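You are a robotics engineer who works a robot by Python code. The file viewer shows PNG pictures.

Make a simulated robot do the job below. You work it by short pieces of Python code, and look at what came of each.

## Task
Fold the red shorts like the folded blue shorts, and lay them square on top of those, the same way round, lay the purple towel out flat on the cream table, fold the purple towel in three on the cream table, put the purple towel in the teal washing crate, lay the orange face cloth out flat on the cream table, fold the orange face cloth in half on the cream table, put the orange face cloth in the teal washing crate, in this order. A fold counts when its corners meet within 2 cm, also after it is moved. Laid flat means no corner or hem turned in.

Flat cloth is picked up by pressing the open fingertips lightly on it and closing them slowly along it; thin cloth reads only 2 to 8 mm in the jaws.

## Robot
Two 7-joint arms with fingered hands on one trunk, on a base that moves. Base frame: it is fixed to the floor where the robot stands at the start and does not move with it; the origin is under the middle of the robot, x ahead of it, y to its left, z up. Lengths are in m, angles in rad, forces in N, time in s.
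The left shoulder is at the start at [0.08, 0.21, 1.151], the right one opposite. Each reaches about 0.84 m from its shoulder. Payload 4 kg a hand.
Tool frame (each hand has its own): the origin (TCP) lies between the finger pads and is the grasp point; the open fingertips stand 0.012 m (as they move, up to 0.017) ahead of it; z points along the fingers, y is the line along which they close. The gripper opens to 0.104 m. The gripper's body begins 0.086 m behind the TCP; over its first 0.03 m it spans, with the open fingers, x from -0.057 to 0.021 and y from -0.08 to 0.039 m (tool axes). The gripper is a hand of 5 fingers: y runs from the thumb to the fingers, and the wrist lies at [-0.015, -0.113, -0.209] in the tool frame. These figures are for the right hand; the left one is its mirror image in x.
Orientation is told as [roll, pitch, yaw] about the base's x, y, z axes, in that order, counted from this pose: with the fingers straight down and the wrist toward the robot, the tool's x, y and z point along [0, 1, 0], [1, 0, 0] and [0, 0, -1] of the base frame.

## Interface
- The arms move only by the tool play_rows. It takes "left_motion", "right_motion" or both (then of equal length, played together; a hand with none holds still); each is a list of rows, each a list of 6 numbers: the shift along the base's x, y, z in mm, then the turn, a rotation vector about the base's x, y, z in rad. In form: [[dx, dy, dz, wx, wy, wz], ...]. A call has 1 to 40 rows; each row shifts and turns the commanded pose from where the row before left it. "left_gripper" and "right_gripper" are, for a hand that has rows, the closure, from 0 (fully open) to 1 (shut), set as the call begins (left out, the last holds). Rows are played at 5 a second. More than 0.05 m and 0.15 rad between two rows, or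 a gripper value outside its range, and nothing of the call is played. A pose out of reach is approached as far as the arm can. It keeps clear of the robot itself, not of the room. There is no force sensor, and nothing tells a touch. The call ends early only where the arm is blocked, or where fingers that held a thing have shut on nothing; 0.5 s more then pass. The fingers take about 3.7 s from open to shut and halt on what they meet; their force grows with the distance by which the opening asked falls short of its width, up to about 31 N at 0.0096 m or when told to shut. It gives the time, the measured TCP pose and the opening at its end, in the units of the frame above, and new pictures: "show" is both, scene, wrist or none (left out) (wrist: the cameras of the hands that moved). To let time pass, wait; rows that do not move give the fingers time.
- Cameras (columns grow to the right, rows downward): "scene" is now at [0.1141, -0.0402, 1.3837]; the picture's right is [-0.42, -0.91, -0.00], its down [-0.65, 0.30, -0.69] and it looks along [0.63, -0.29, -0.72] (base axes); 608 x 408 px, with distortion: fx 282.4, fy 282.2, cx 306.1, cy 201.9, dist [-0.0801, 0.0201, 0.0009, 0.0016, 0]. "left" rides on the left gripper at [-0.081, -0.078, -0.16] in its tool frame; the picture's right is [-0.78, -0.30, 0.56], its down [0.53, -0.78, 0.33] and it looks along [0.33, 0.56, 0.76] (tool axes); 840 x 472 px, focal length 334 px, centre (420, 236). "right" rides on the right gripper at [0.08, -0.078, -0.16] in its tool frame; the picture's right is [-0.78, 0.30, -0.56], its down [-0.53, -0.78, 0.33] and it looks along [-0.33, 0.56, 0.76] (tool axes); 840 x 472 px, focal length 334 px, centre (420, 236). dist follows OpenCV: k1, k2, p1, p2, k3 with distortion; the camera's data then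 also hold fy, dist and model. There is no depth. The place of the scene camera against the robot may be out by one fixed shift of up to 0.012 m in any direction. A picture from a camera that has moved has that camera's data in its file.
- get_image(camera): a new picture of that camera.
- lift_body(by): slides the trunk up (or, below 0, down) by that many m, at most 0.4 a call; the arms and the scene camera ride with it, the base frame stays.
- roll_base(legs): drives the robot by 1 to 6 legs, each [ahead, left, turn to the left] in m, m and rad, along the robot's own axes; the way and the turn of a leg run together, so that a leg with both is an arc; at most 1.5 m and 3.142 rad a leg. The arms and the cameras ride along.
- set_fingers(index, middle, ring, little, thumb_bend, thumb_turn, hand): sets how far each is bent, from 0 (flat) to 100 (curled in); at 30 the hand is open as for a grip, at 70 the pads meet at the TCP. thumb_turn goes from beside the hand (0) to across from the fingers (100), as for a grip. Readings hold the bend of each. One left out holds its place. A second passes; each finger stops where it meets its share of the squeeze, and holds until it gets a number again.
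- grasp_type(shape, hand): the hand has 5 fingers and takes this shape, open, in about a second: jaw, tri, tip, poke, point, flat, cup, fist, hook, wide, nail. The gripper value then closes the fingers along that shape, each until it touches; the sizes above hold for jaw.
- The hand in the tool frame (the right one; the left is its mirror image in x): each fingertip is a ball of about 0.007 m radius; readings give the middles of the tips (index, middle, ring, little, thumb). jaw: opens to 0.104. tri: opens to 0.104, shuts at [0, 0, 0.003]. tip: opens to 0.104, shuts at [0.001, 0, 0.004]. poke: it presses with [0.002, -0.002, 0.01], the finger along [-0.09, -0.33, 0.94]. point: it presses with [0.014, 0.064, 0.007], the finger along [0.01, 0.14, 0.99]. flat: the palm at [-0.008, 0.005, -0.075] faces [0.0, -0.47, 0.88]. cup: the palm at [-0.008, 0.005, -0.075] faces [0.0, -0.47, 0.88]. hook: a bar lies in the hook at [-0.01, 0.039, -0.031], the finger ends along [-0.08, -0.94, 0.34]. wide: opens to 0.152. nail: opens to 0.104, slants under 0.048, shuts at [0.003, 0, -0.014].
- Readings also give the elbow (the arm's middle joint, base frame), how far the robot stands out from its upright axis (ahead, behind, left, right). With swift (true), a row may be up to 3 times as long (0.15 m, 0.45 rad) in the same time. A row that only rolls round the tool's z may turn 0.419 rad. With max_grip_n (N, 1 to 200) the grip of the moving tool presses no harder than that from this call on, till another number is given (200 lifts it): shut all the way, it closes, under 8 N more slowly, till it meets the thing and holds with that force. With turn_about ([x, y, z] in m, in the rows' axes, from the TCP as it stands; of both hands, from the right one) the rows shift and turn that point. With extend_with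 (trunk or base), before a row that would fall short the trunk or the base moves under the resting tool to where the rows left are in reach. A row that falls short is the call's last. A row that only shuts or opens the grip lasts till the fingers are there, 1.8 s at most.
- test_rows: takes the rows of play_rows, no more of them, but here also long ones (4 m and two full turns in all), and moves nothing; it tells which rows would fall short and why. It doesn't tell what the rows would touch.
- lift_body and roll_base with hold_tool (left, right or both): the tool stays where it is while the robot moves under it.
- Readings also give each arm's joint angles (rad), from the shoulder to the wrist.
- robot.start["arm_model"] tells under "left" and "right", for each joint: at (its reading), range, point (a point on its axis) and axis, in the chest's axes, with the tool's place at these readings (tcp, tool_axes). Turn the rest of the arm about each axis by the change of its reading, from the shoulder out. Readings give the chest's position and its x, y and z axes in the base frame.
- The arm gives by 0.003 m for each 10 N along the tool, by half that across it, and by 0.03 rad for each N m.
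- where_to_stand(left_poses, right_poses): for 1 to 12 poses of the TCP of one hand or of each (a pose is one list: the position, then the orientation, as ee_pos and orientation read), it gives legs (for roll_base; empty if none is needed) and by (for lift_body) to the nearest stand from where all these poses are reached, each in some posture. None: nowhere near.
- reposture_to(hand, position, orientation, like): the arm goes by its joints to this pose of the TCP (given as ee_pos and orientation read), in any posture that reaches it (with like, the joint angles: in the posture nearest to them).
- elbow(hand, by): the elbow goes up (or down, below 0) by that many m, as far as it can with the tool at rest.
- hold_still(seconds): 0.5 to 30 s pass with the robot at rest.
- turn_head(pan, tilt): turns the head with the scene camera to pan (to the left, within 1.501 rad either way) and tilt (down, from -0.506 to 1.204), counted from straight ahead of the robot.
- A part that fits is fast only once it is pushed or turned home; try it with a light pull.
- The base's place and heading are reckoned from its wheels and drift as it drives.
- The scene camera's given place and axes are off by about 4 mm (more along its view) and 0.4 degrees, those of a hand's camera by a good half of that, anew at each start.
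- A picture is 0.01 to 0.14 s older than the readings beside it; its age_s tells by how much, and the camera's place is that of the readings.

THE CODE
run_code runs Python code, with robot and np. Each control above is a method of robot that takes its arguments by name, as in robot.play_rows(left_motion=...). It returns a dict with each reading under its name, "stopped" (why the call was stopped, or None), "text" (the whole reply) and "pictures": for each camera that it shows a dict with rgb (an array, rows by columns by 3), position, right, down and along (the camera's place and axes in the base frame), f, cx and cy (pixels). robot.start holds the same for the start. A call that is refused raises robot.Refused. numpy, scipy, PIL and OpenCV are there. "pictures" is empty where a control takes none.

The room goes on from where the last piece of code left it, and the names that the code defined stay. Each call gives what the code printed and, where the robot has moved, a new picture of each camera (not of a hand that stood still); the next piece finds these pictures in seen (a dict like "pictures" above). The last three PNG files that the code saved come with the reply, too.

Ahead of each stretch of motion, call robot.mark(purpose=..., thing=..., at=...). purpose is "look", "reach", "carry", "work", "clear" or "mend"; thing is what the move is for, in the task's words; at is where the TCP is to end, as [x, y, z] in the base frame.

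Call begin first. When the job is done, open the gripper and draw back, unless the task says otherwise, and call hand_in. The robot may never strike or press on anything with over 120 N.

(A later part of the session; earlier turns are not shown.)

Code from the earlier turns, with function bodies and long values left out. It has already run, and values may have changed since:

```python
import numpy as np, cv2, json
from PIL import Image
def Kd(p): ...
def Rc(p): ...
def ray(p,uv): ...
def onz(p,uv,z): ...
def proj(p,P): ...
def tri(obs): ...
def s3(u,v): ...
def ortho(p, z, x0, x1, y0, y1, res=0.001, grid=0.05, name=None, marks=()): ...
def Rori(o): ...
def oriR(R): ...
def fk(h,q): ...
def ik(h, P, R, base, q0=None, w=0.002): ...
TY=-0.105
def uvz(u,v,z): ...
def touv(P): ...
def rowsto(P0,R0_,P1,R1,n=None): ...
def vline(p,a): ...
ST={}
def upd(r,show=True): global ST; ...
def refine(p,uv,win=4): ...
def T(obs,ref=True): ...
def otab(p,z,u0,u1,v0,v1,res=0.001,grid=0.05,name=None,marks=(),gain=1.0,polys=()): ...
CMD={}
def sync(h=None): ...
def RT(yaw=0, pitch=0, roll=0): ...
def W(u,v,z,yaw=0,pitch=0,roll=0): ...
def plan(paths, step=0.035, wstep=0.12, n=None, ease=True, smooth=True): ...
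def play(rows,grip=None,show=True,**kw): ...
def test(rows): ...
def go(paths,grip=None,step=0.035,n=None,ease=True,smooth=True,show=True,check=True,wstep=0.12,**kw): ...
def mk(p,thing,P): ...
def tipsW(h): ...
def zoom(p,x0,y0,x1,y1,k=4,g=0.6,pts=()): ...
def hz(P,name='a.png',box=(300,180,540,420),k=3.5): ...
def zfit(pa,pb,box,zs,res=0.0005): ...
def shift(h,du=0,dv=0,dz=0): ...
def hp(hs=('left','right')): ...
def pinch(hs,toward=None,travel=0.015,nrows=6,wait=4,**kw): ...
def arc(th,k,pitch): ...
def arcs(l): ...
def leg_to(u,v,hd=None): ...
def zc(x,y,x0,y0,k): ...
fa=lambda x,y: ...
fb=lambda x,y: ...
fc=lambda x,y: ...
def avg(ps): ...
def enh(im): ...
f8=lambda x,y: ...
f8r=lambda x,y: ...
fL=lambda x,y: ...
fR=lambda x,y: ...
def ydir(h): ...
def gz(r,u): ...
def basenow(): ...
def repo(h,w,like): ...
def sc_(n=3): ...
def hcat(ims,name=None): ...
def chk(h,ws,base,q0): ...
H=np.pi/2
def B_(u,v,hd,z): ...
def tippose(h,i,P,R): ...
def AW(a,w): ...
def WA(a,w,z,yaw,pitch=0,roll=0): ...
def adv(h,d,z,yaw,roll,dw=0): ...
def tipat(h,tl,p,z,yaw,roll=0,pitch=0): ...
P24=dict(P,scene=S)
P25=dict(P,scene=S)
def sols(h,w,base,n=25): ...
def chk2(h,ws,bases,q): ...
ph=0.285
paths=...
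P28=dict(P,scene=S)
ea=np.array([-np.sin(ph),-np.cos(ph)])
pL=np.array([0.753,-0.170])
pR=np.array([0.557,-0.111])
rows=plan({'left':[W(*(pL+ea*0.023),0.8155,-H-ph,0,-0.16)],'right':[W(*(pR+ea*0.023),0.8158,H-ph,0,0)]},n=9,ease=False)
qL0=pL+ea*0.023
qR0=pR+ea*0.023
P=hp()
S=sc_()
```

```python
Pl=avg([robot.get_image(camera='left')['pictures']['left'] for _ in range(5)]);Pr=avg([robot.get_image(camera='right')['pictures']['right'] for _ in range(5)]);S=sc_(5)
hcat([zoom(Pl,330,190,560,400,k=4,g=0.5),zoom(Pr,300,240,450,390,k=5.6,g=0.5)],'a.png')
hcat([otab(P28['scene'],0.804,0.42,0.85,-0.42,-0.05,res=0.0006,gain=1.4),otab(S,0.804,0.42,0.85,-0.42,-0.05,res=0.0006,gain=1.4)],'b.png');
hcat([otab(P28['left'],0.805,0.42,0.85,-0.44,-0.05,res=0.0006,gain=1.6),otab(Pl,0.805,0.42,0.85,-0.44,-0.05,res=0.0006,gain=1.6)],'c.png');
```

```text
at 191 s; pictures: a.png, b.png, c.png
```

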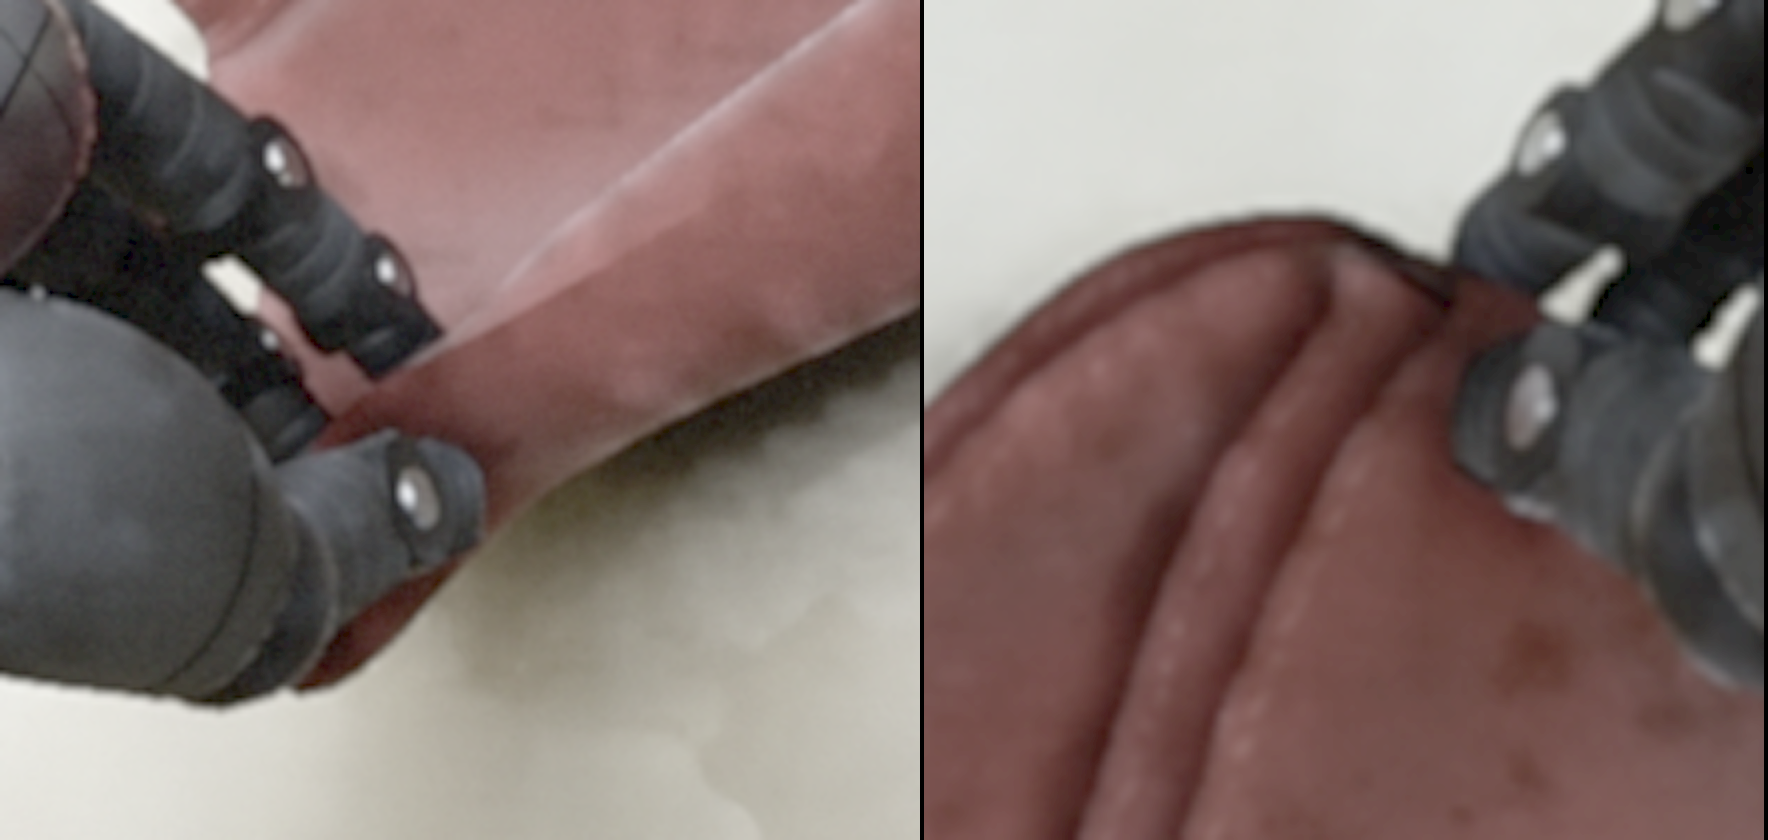

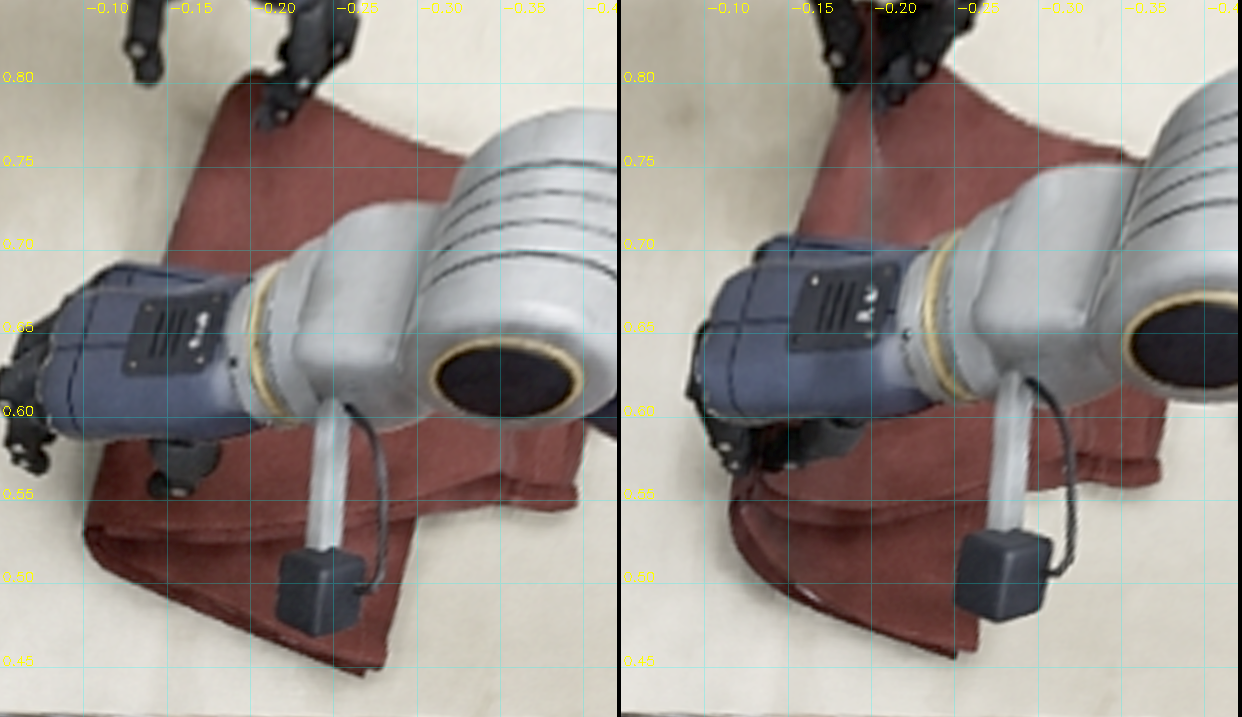

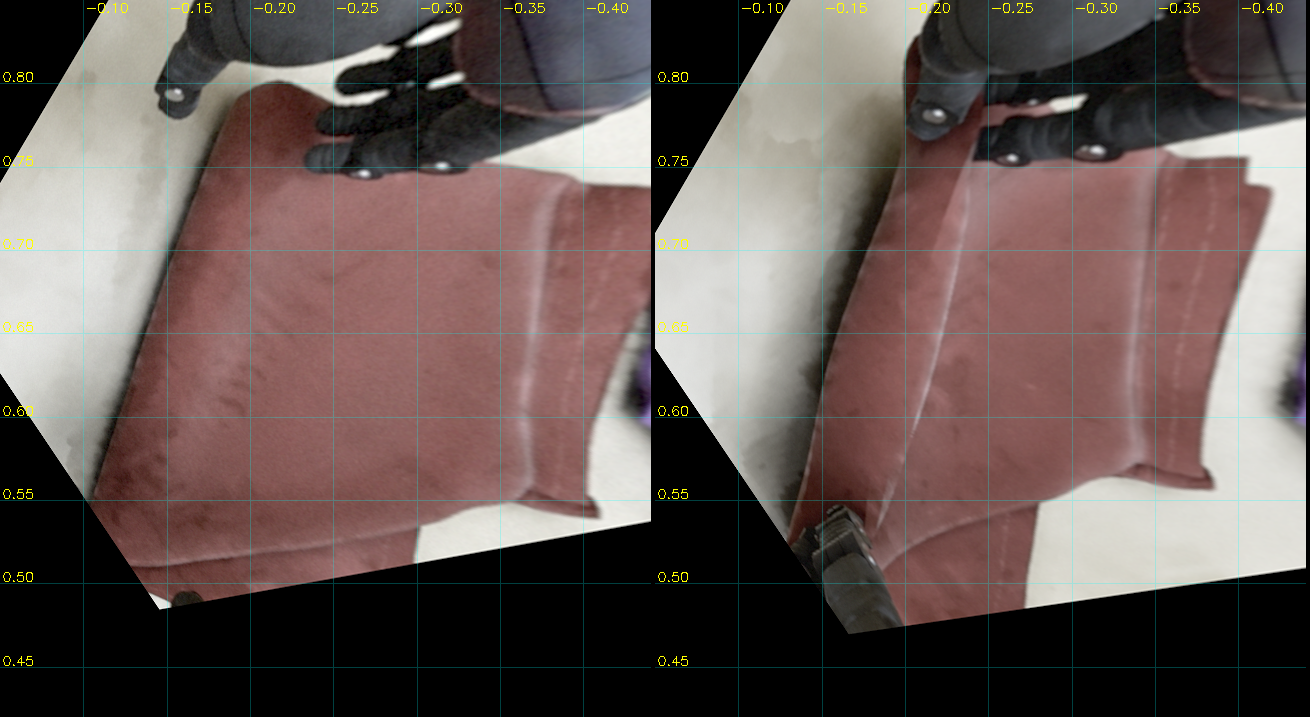

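```python
mk('mend','red shorts, deeper grip on the crosswise fold',uvz(0.56,-0.11,0.84))
cL=touv(CMD['left'][0]);cR=touv(CMD['right'][0])
go({'left':[W(*(cL+ea*0.004),0.832,-H-ph,0,-0.06)],'right':[W(*(cR-ea*0.010),0.832,H-ph,0,-0.04)]},n=5,show=False)
r=go({'left':[W(*(cL-ea*0.010),0.845,-H-ph,0,-0.09)],'right':[W(*(cR-ea*0.024+[0.003,0]),0.845,H-ph,0,-0.08)]},grip={'left':0.38,'right':0.38},n=12,ease=False)
P=hp();S=sc_();P31=dict(P,scene=S)
hcat([otab(P['left'],0.82,0.45,0.85,-0.3,-0.04,res=0.0005,grid=0.02,gain=1.6,marks=[touv(t) for t in tipsW('left')]),otab(P['right'],0.82,0.45,0.85,-0.24,0.0,res=0.0005,grid=0.02,gain=1.6,marks=[touv(t) for t in tipsW('right')])],'b.png');
otab(S,0.81,0.4,0.9,-0.45,0.05,res=0.0007,gain=1.4,name='c.png');
```

```text
t 195.5 stopped None base [0.238, -0.0628, -0.109] chest z 1.151
  left uv [ 0.7498 -0.1713] z 0.8451 ori [0.026, -0.084, -1.958] gap 0.0633 elbow [0.6349, 0.127, 1.094] q [0.016, 1.375, -1.627, 0.874, 2.133, -1.033, -1.23]
  right uv [ 0.5635 -0.0975] z 0.8456 ori [-0.016, 0.077, 1.18] gap 0.063 elbow [0.435, -0.537, 1.072] q [0.892, 1.288, -1.838, 2.169, 1.143, -0.951, 0.047]
  err left [-1.  -0.2  0.1] [ 0.002 -0.001  0.004] bend [45.0, 46.0, 45.0, 45.0, 47.0, 99.0] tips [[-0.0061, 0.0404, 0.0038], [0.0113, 0.0389, 0.0041], [0.0272, 0.0395, 0.001], [0.0431, 0.0416, -0.013], [0.0004, -0.0409, 0.0017]]
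  err right [-0.   1.1  0.6] [ 0.002  0.006 -0.   ] bend [45.0, 45.0, 45.0, 45.0, 46.0, 100.0] tips [[0.0059, 0.0392, 0.0044], [-0.0111, 0.0391, 0.0051], [-0.0274, 0.0391, 0.0003], [-0.0432, 0.0419, -0.0113], [0.0001, -0.0402, 0.003]]
at 196 s; pictures: scene, right, left, b.png, c.png
```

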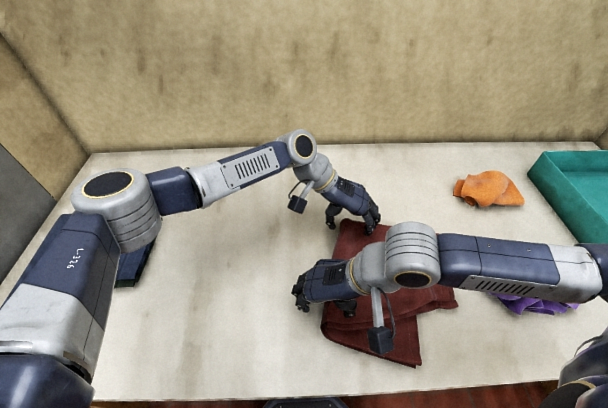

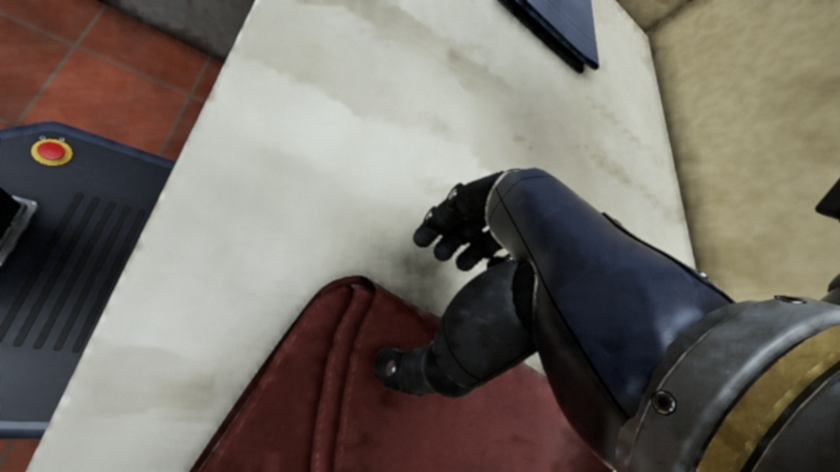

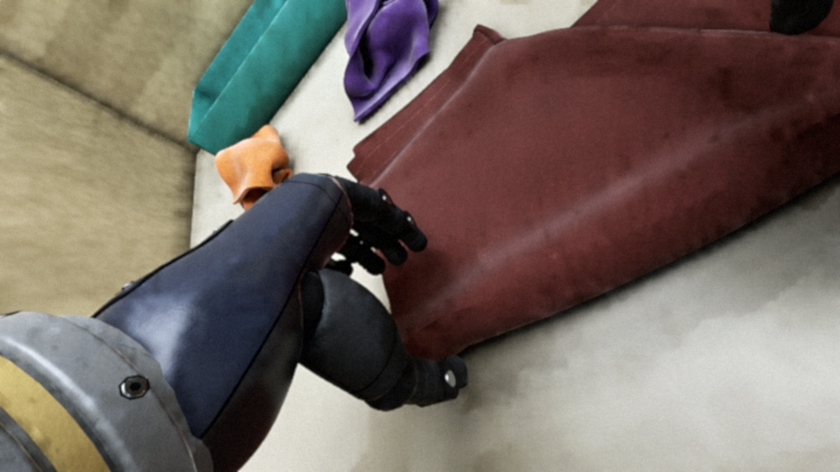

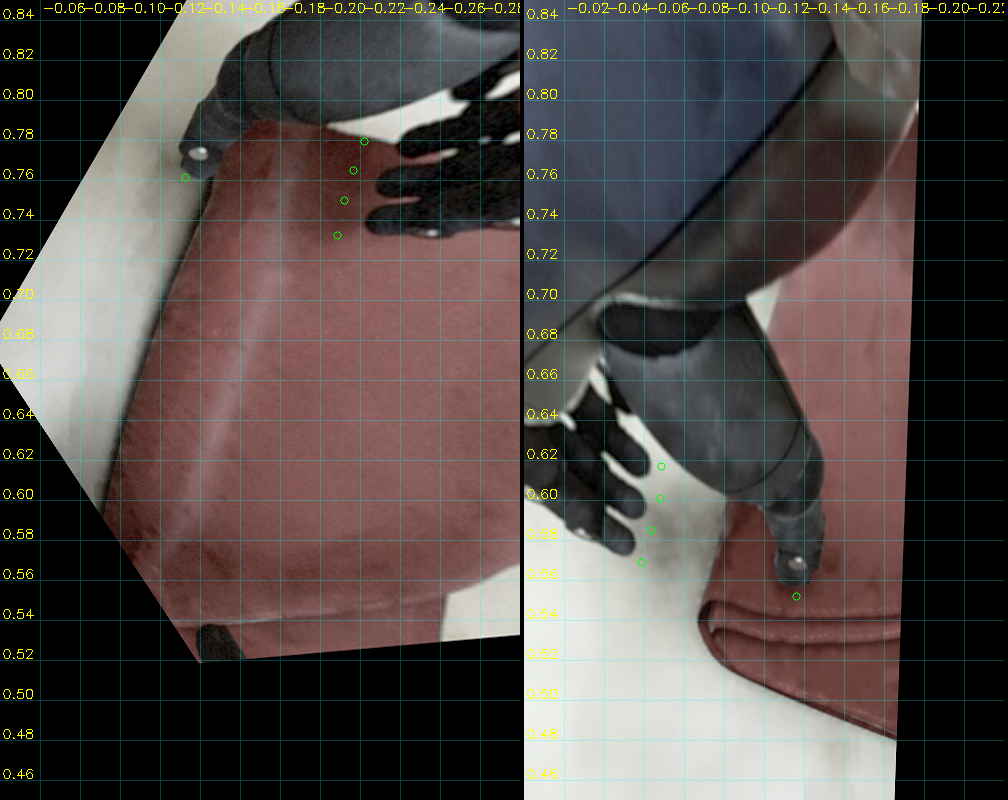

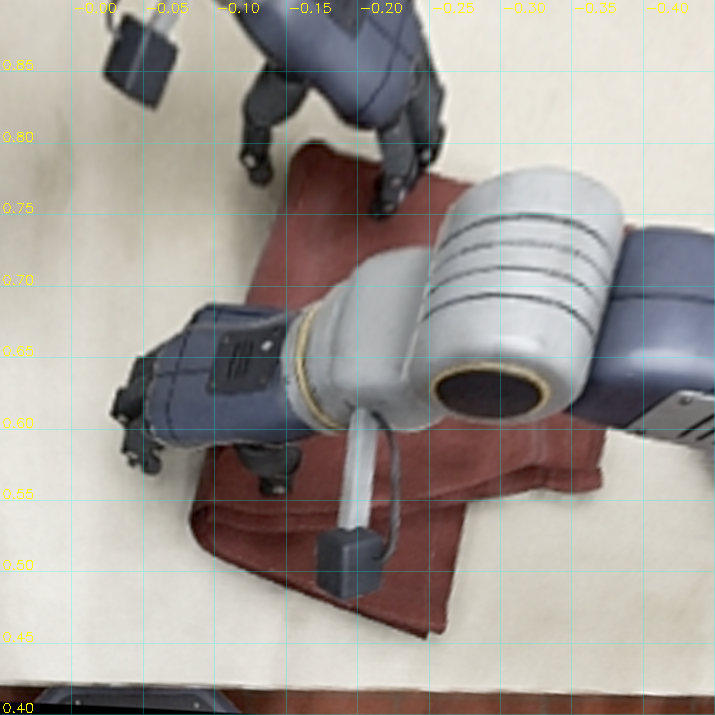

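```python
pL=touv(CMD['left'][0])-ea*0.014;pR=touv(CMD['right'][0])+np.array([0.010,-0.003])+ea*0.002
go({'left':[W(*pL,0.835,-H-ph,0,-0.10),W(*pL,0.8150,-H-ph,0,-0.10)],'right':[W(*pR,0.835,H-ph,0,-0.06),W(*pR,0.8152,H-ph,0,-0.06)]},n=5,show=False)
for h in('left','right'): print([(touv(t),round(t[2],4)) for t in tipsW(h)[[0,1,4]]])
rows=plan({'left':[W(*(pL+ea*0.0155),0.8150,-H-ph,0,-0.16)],'right':[W(*(pR+ea*0.0155),0.8150,H-ph,0,-0.12)]},n=6,ease=False)
r=play(rows,{'left':0.68,'right':0.68},show=False)
for h in('left','right'): print([(touv(t),round(t[2],4)) for t in tipsW(h)[[0,1,4]]])
P=hp();P32=dict(P)
Image.fromarray(np.hstack([zoom(P['left'],300,190,560,420,k=3.4),zoom(P['right'],280,170,540,400,k=3.4)])).save('b.png')
```

```text
[(array([ 0.7372, -0.1943]), np.float64(0.8162)), (array([ 0.7543, -0.1977]), np.float64(0.8163)), (array([ 0.7659, -0.1182]), np.float64(0.8109))]
[(array([ 0.5778, -0.0627]), np.float64(0.8101)), (array([ 0.5941, -0.0676]), np.float64(0.8096)), (array([ 0.5611, -0.1403]), np.float64(0.8163))]
[(array([ 0.7405, -0.1855]), np.float64(0.8148)), (array([ 0.7561, -0.192 ]), np.float64(0.8174)), (array([ 0.7541, -0.1577]), np.float64(0.8129))]
[(array([ 0.5687, -0.101 ]), np.float64(0.812)), (array([ 0.5835, -0.1033]), np.float64(0.8121)), (array([ 0.5647, -0.1296]), np.float64(0.8183))]
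at 199 s; pictures: scene, right, left, b.png
```

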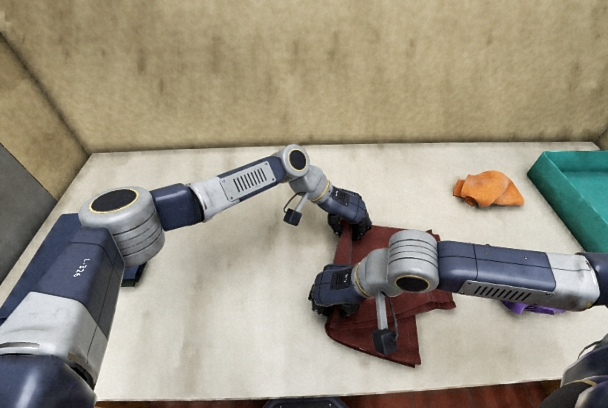

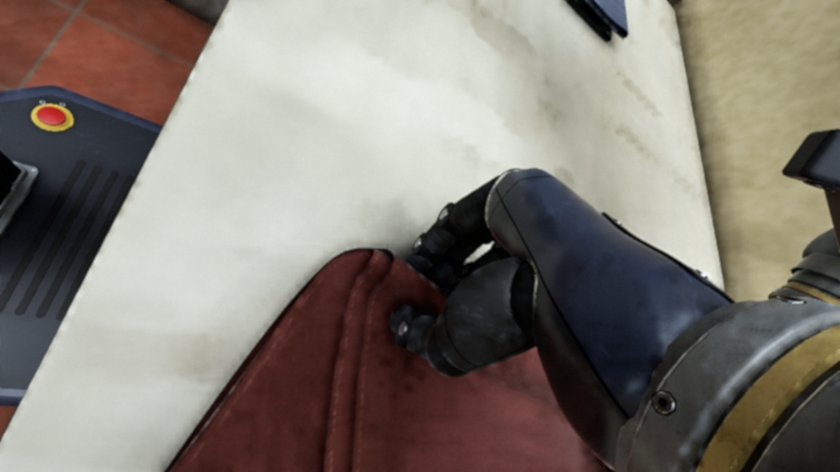

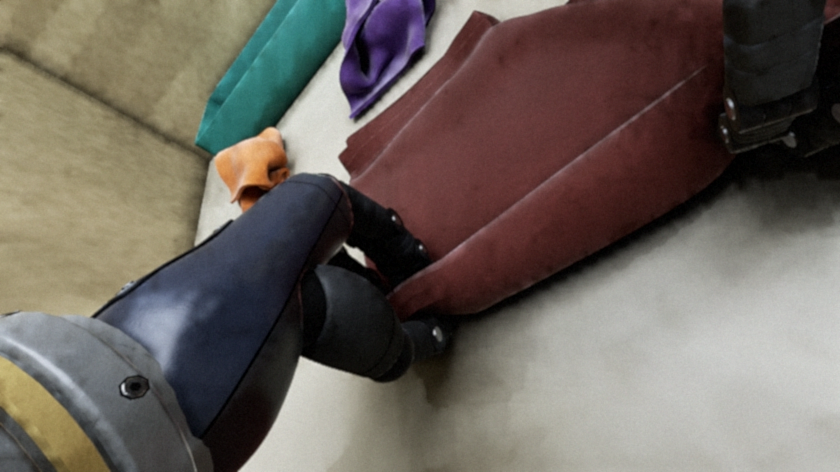

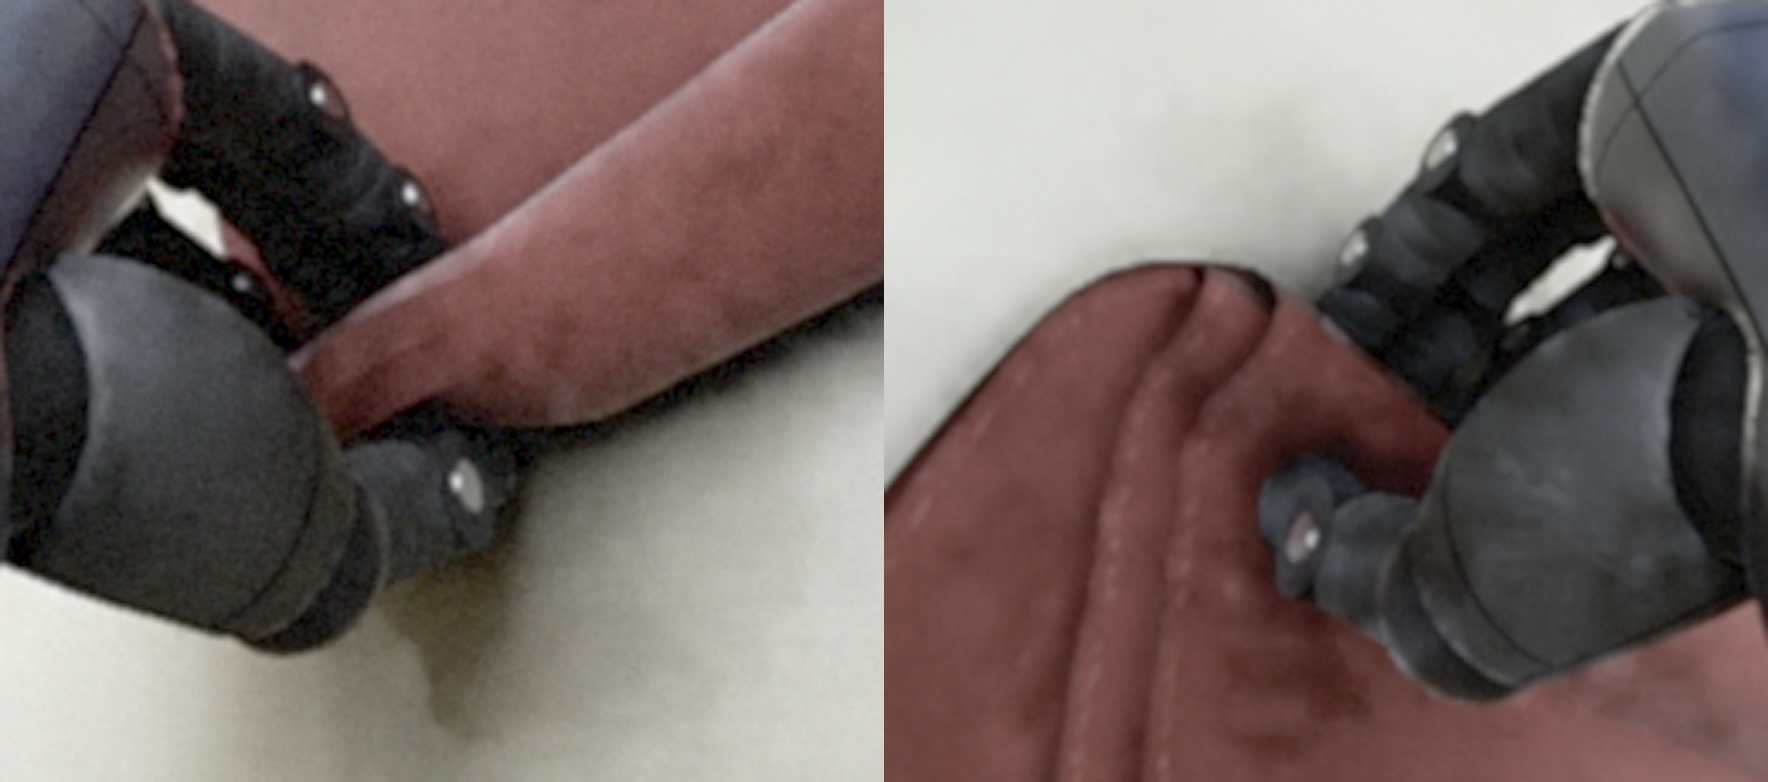

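```python
rows=plan({'left':[W(*(pL+ea*0.020),0.8150,-H-ph,0,-0.26)],'right':[W(*(pR+ea*0.020),0.8150,H-ph,0,-0.17)]},n=3,ease=False)
for h in rows: rows[h]+=[[0]*6]*3
r=play(rows,{'left':1.0,'right':1.0},show=False)
for h in('left','right'): print(ST[h+'_finger_gap'],[(touv(t),round(t[2],4)) for t in tipsW(h)[[0,1,4]]])
mk('carry','red shorts, to the blue shorts',uvz(0.61,0.575,0.84))
r=go({'left':[W(*(pL+ea*0.018),0.84,-H-ph,0,-0.2),W(*(pL+ea*0.005),0.90,-H-ph,0.03,-0.05)],'right':[W(*(pR+ea*0.018),0.84,H-ph,0,-0.13),W(*(pR+ea*0.005),0.90,H-ph,0,-0.03)]},n=6)
P=hp();S=sc_();P33=dict(P,scene=S)
hcat([zoom(P['left'],330,190,560,400,k=4,g=0.5),zoom(P['right'],280,220,480,420,k=4.2,g=0.5)],'b.png');
```

```text
0.007 [(array([ 0.7317, -0.1838]), np.float64(0.8154)), (array([ 0.7552, -0.1905]), np.float64(0.819)), (array([ 0.7454, -0.1693]), np.float64(0.8164))]
0.0063 [(array([ 0.5663, -0.1096]), np.float64(0.812)), (array([ 0.5798, -0.1134]), np.float64(0.8133)), (array([ 0.565 , -0.1273]), np.float64(0.8185))]
t 202.9 stopped None base [0.238, -0.0629, -0.109] chest z 1.1511
  left uv [ 0.7522 -0.162 ] z 0.9008 ori [0.037, -0.04, -1.962] gap 0.0053 elbow [0.64, 0.136, 1.129] q [0.045, 1.496, -1.609, 0.948, 2.122, -1.101, -1.126]
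  right uv [ 0.571  -0.1067] z 0.9013 ori [-0.009, 0.031, 1.185] gap 0.0003 elbow [0.422, -0.55, 1.098] q [0.953, 1.388, -1.653, 2.21, 1.386, -1.0, -0.04]
  err left [-1.   0.5  0.8] [ 0.002  0.006 -0.001] bend [64.0, 67.0, 70.0, 71.0, 68.0, 100.0] tips [[-0.0089, 0.0126, 0.0054], [0.0118, 0.0111, 0.0046], [0.0274, 0.0061, 0.0012], [0.0432, 0.0058, -0.0123], [-0.003, -0.0048, 0.0022]]
  err right [-0.4  1.6  1.3] [-0.002  0.     0.004] bend [65.0, 68.0, 71.0, 71.0, 68.0, 100.0] tips [[0.0065, 0.0102, 0.0055], [-0.0105, 0.0092, 0.0053], [-0.0277, 0.0038, -0.0004], [-0.0429, 0.003, -0.0116], [0.0034, -0.0084, 0.0021]]
at 203 s; pictures: scene, right, left, b.png
```

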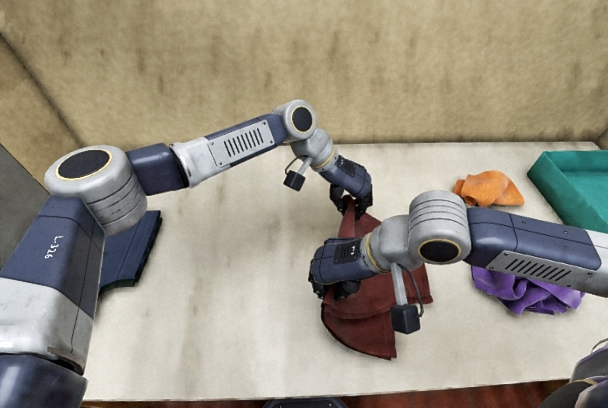

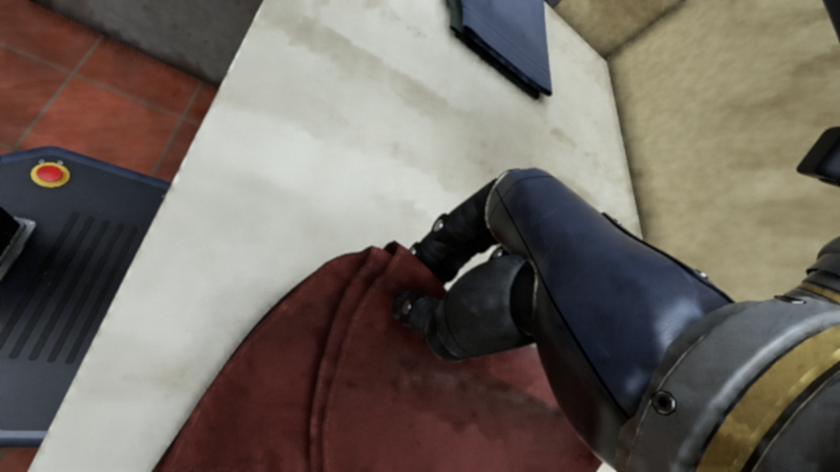

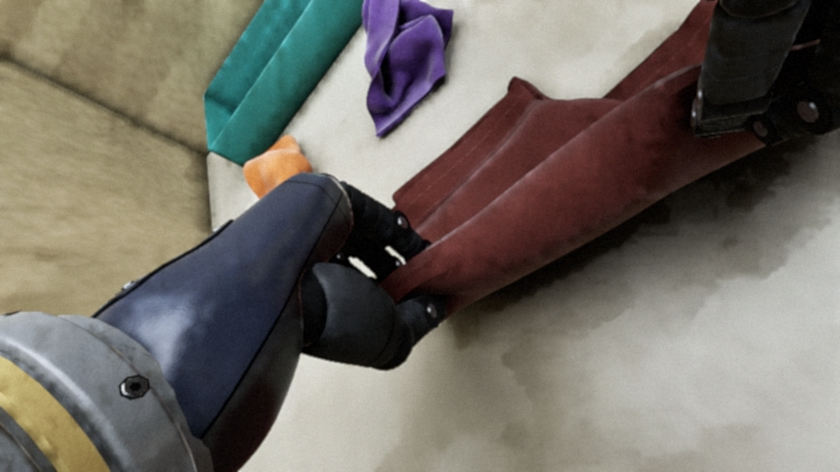

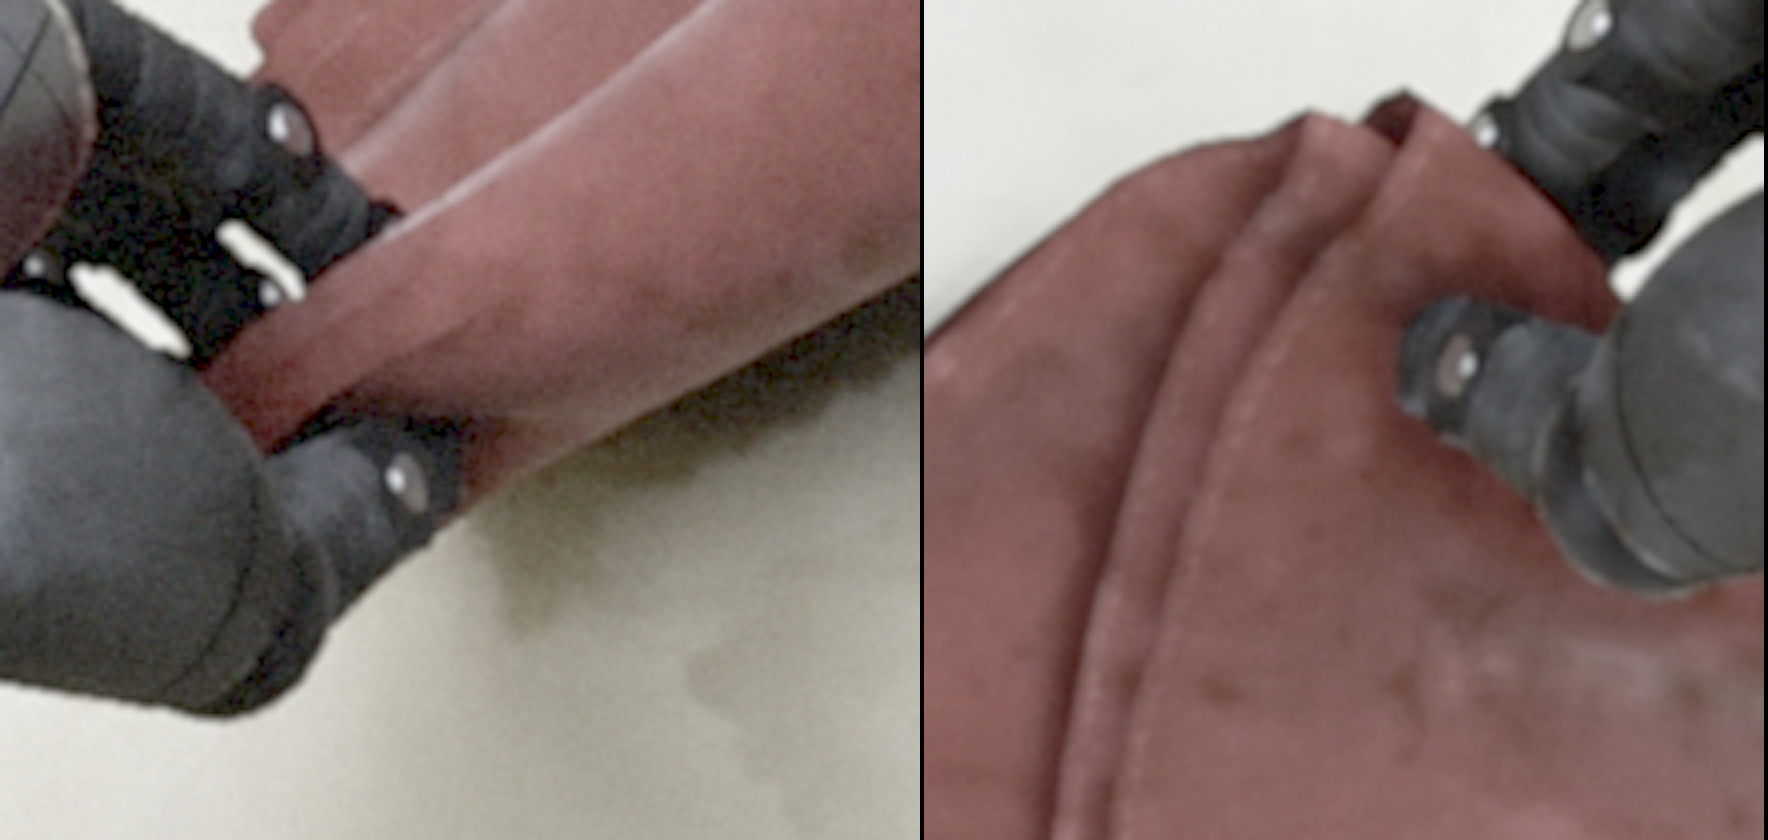

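```python
cL=touv(CMD['left'][0]);cR=touv(CMD['right'][0]);print(cL,cR)
d1=np.array([0.012,0.04]);d2=np.array([0.03,0.07])
r=go({'left':[W(*(cL+d1),0.99,-H-ph,0.1,0.03),W(*(cL+d2),1.105,-H-ph,0.15,0.08)],'right':[W(*(cR+d1),0.99,H-ph,0,0),W(*(cR+d2),1.105,H-ph,0,0.02)]},step=0.025)
P=hp();S=sc_();P34=dict(P,scene=S)
Image.fromarray(zoom(S,200,100,460,400,k=3.5,g=0.6)).save('a.png')
```

```text
[ 0.7532 -0.1624] [ 0.5716 -0.1083]
t 205.7 stopped None base [0.238, -0.0629, -0.109] chest z 1.1507
  left uv [ 0.7826 -0.0924] z 1.1055 ori [0.122, 0.122, -1.962] gap 0.0053 elbow [0.622, 0.151, 1.255] q [0.096, 1.927, -1.525, 0.845, 2.215, -1.478, -1.075]
  right uv [ 0.6016 -0.0372] z 1.1061 ori [0.007, -0.016, 1.18] gap 0.0003 elbow [0.508, -0.488, 1.205] q [0.6, 1.785, -1.059, 1.885, 1.88, -1.312, 0.127]
  err left [-0.6  0.1  0.5] [ 0.003 -0.002 -0.002] bend [65.0, 68.0, 70.0, 71.0, 68.0, 100.0] tips [[-0.0089, 0.0126, 0.0054], [0.0118, 0.0111, 0.0046], [0.0274, 0.0061, 0.0012], [0.0432, 0.0058, -0.0123], [-0.0026, -0.005, 0.0011]]
  err right [0.1 1.1 1.1] [-0.002  0.002 -0.001] bend [65.0, 68.0, 71.0, 71.0, 68.0, 100.0] tips [[0.0073, 0.0113, 0.005], [-0.0105, 0.0092, 0.0053], [-0.0269, 0.0043, -0.0003], [-0.0429, 0.003, -0.0116], [0.0034, -0.0084, 0.0021]]
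at 206 s; pictures: scene, right, left, a.png
```

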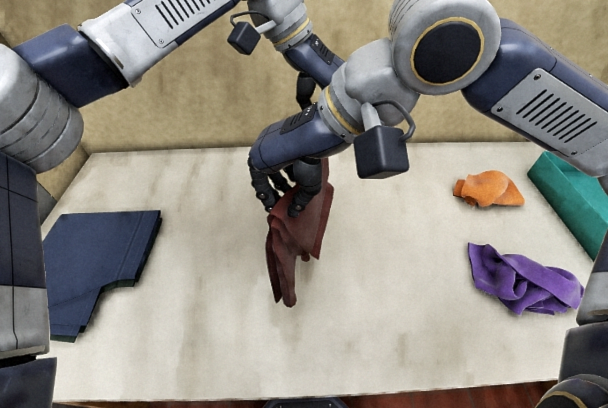

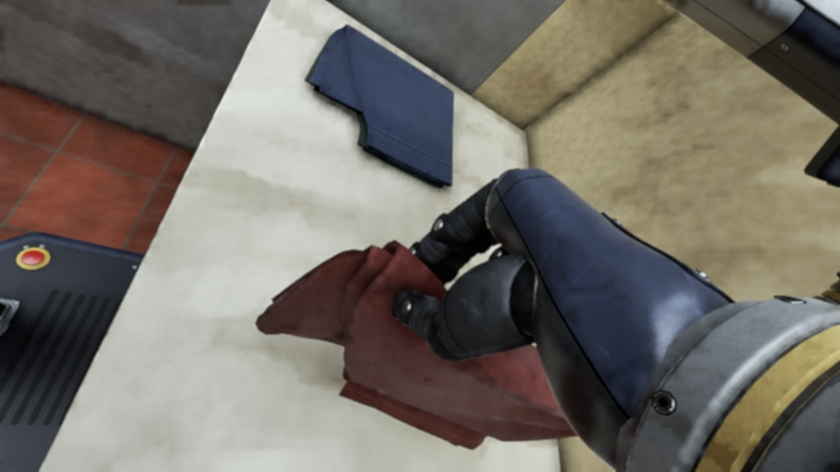

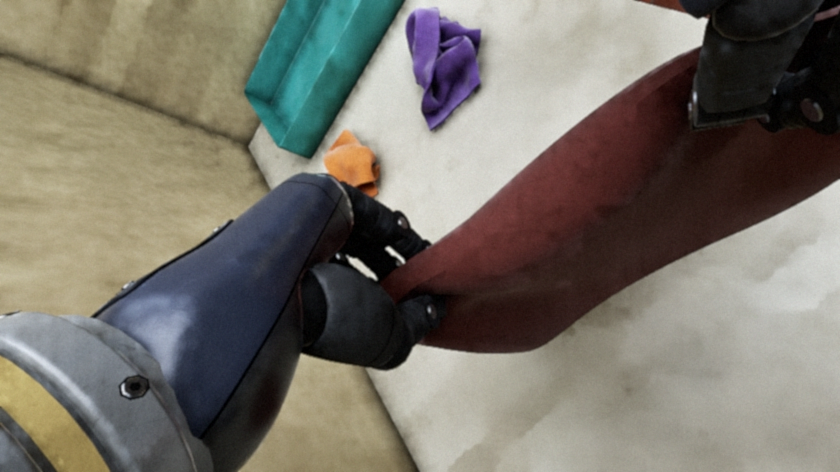

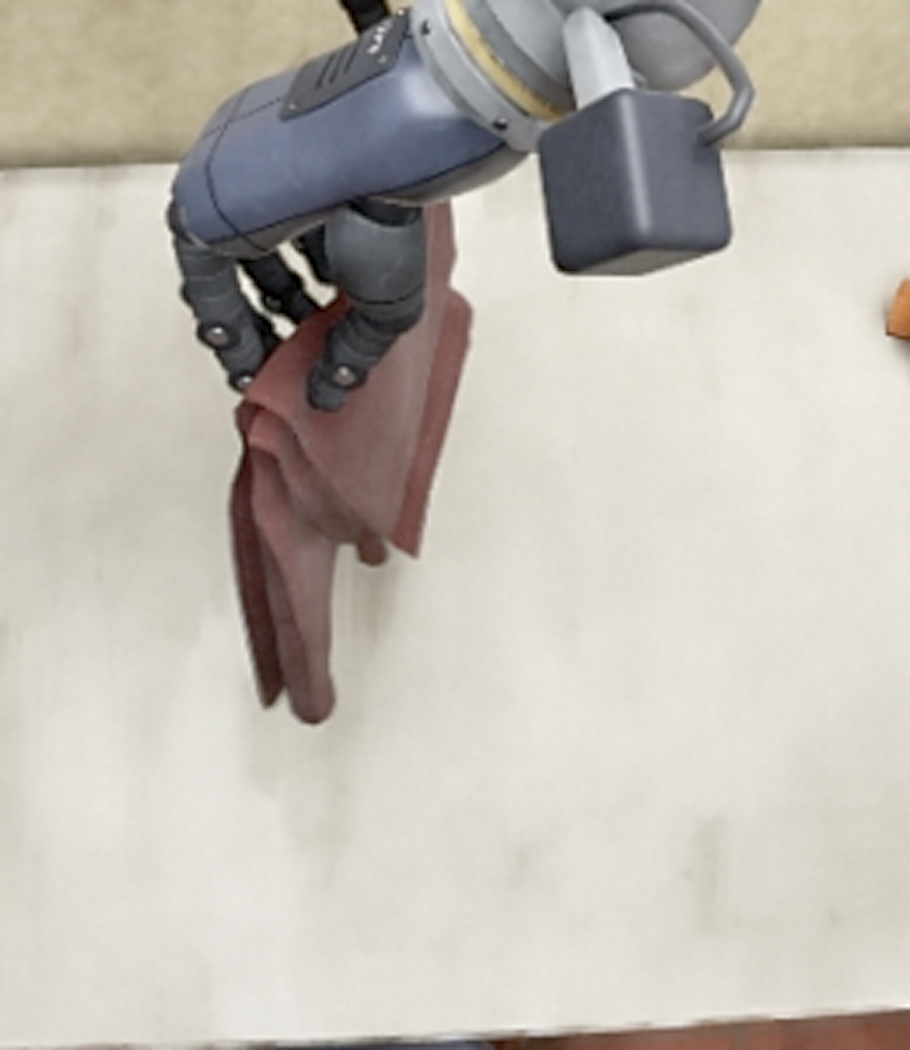

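```python
Pr=avg([robot.get_image(camera='right')['pictures']['right'] for _ in range(5)])
hcat([zoom(Pr,240,230,600,470,k=3,g=0.55),zoom(Pr,290,10,480,200,k=3.8,g=0.5)],'a.png')
print('waist near');T([(S,zc(416,556,200,100,3.5)),(Pr,(340,394))],ref=False)
print('waist far');T([(S,zc(470,305,200,100,3.5)),(Pr,(473,449))],ref=False)
print('hem inner leg');T([(S,zc(315,722,200,100,3.5)),(Pr,(259,328))],ref=False)
print('hem outer leg');T([(S,zc(268,708,200,100,3.5)),(Pr,(272,299))],ref=False)
print('ridge');T([(S,zc(243,400,200,100,3.5)),(Pr,(395,241))],ref=False)
hcat([otab(Pr,0.82,0.48,0.92,0.25,0.7,res=0.0006,grid=0.05,gain=1.8),otab(P25['scene'] if 0 else P24['scene'],0.82,0.48,0.92,0.25,0.7,res=0.0006,grid=0.05,gain=1.8)],'b.png');
```

```text
waist near
[ 0.6658 -0.087 ] 0.8516 [0.0009, 0.0009]
waist far
[ 0.8438 -0.1392] 0.8835 [0.0004, 0.0004]
hem inner leg
[ 0.5598 -0.0271] 0.8656 [0.0019, 0.0019]
hem outer leg
[ 0.5602 -0.0024] 0.8901 [0.0005, 0.0005]
ridge
[ 0.5805 -0.0119] 1.1143 [0.0009, 0.0009]
at 208 s; pictures: a.png, b.png
```

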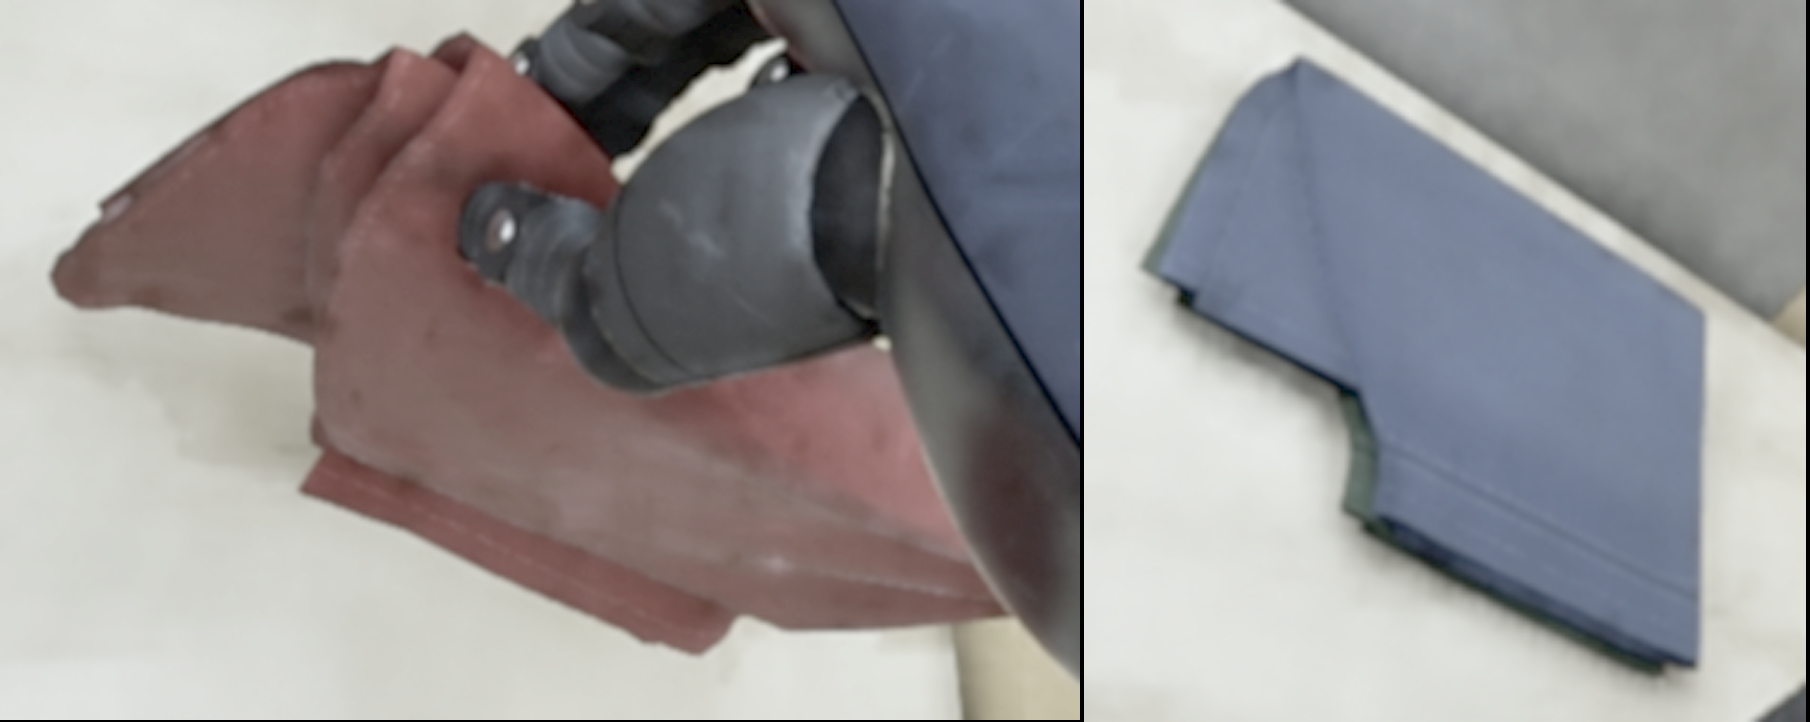

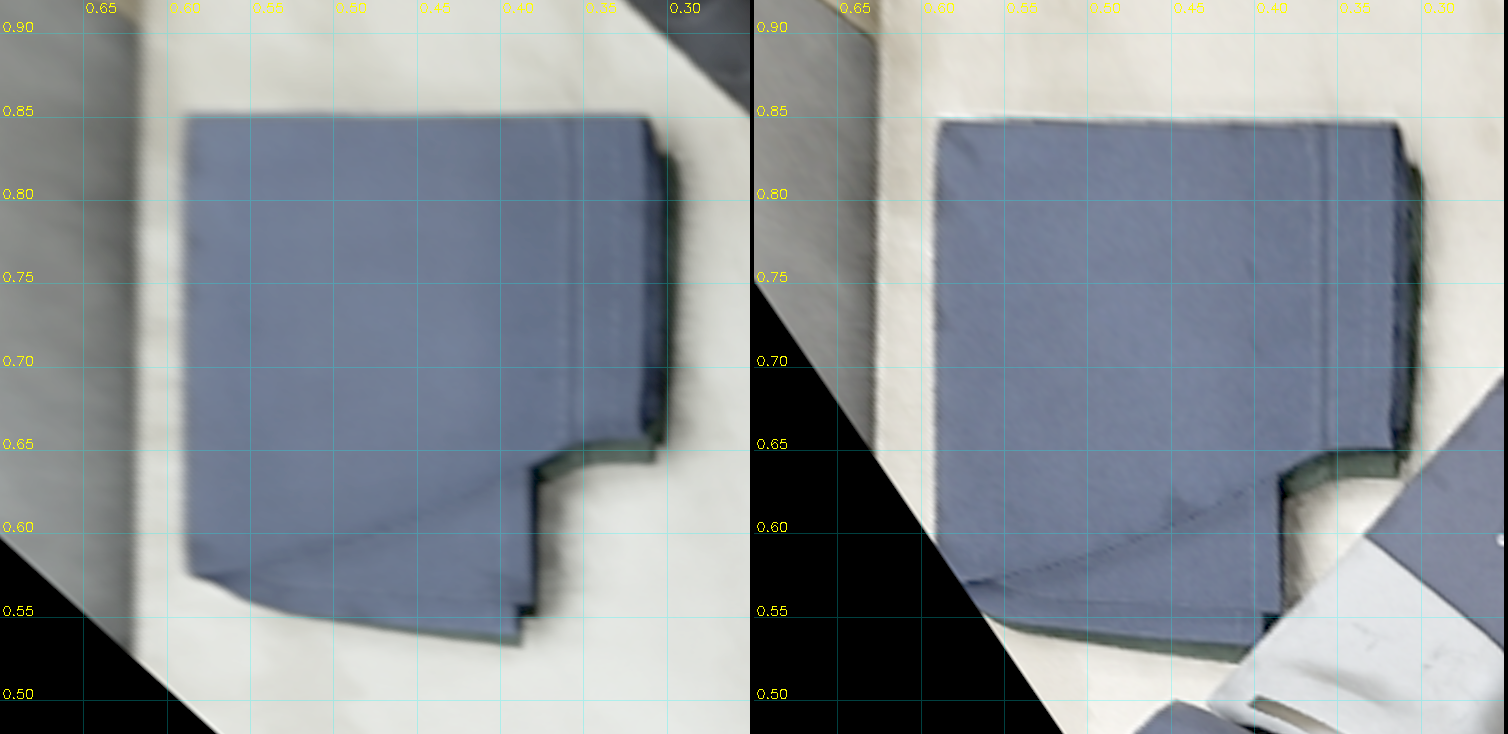

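```python
lg=leg_to(0.272,0.12,0.285);print(lg)
r=robot.roll_base(legs=[lg]);upd(r);sync()
P=hp();S=sc_();P35=dict(P,scene=S)
print(touv(np.r_[ST['robot x, y, heading'][:2],0]),ST['robot x, y, heading'][2]-TY)
hcat([otab(P['right'],0.818,0.48,0.92,0.25,0.72,res=0.0006,grid=0.05,gain=1.8),otab(S,0.818,0.48,0.92,0.25,0.72,res=0.0006,grid=0.05,gain=1.8)],'b.png');
```

```text
[0.05068295381981826, 0.15256511399513045, 0.289]
t 209.6 stopped None base [0.2833, 0.0839, 0.191] chest z 1.1507
  left uv [0.8027 0.2245] z 1.1048 ori [0.122, 0.12, -1.663] gap 0.0053 elbow [0.586, 0.405, 1.254] q [0.096, 1.927, -1.525, 0.845, 2.215, -1.478, -1.075]
  right uv [0.613  0.2245] z 1.1057 ori [0.012, -0.019, 1.48] gap 0.0 elbow [0.665, -0.24, 1.204] q [0.599, 1.78, -1.061, 1.885, 1.88, -1.309, 0.127]
[0.2729 0.1131] 0.296
at 210 s; pictures: scene, right, left, b.png
```

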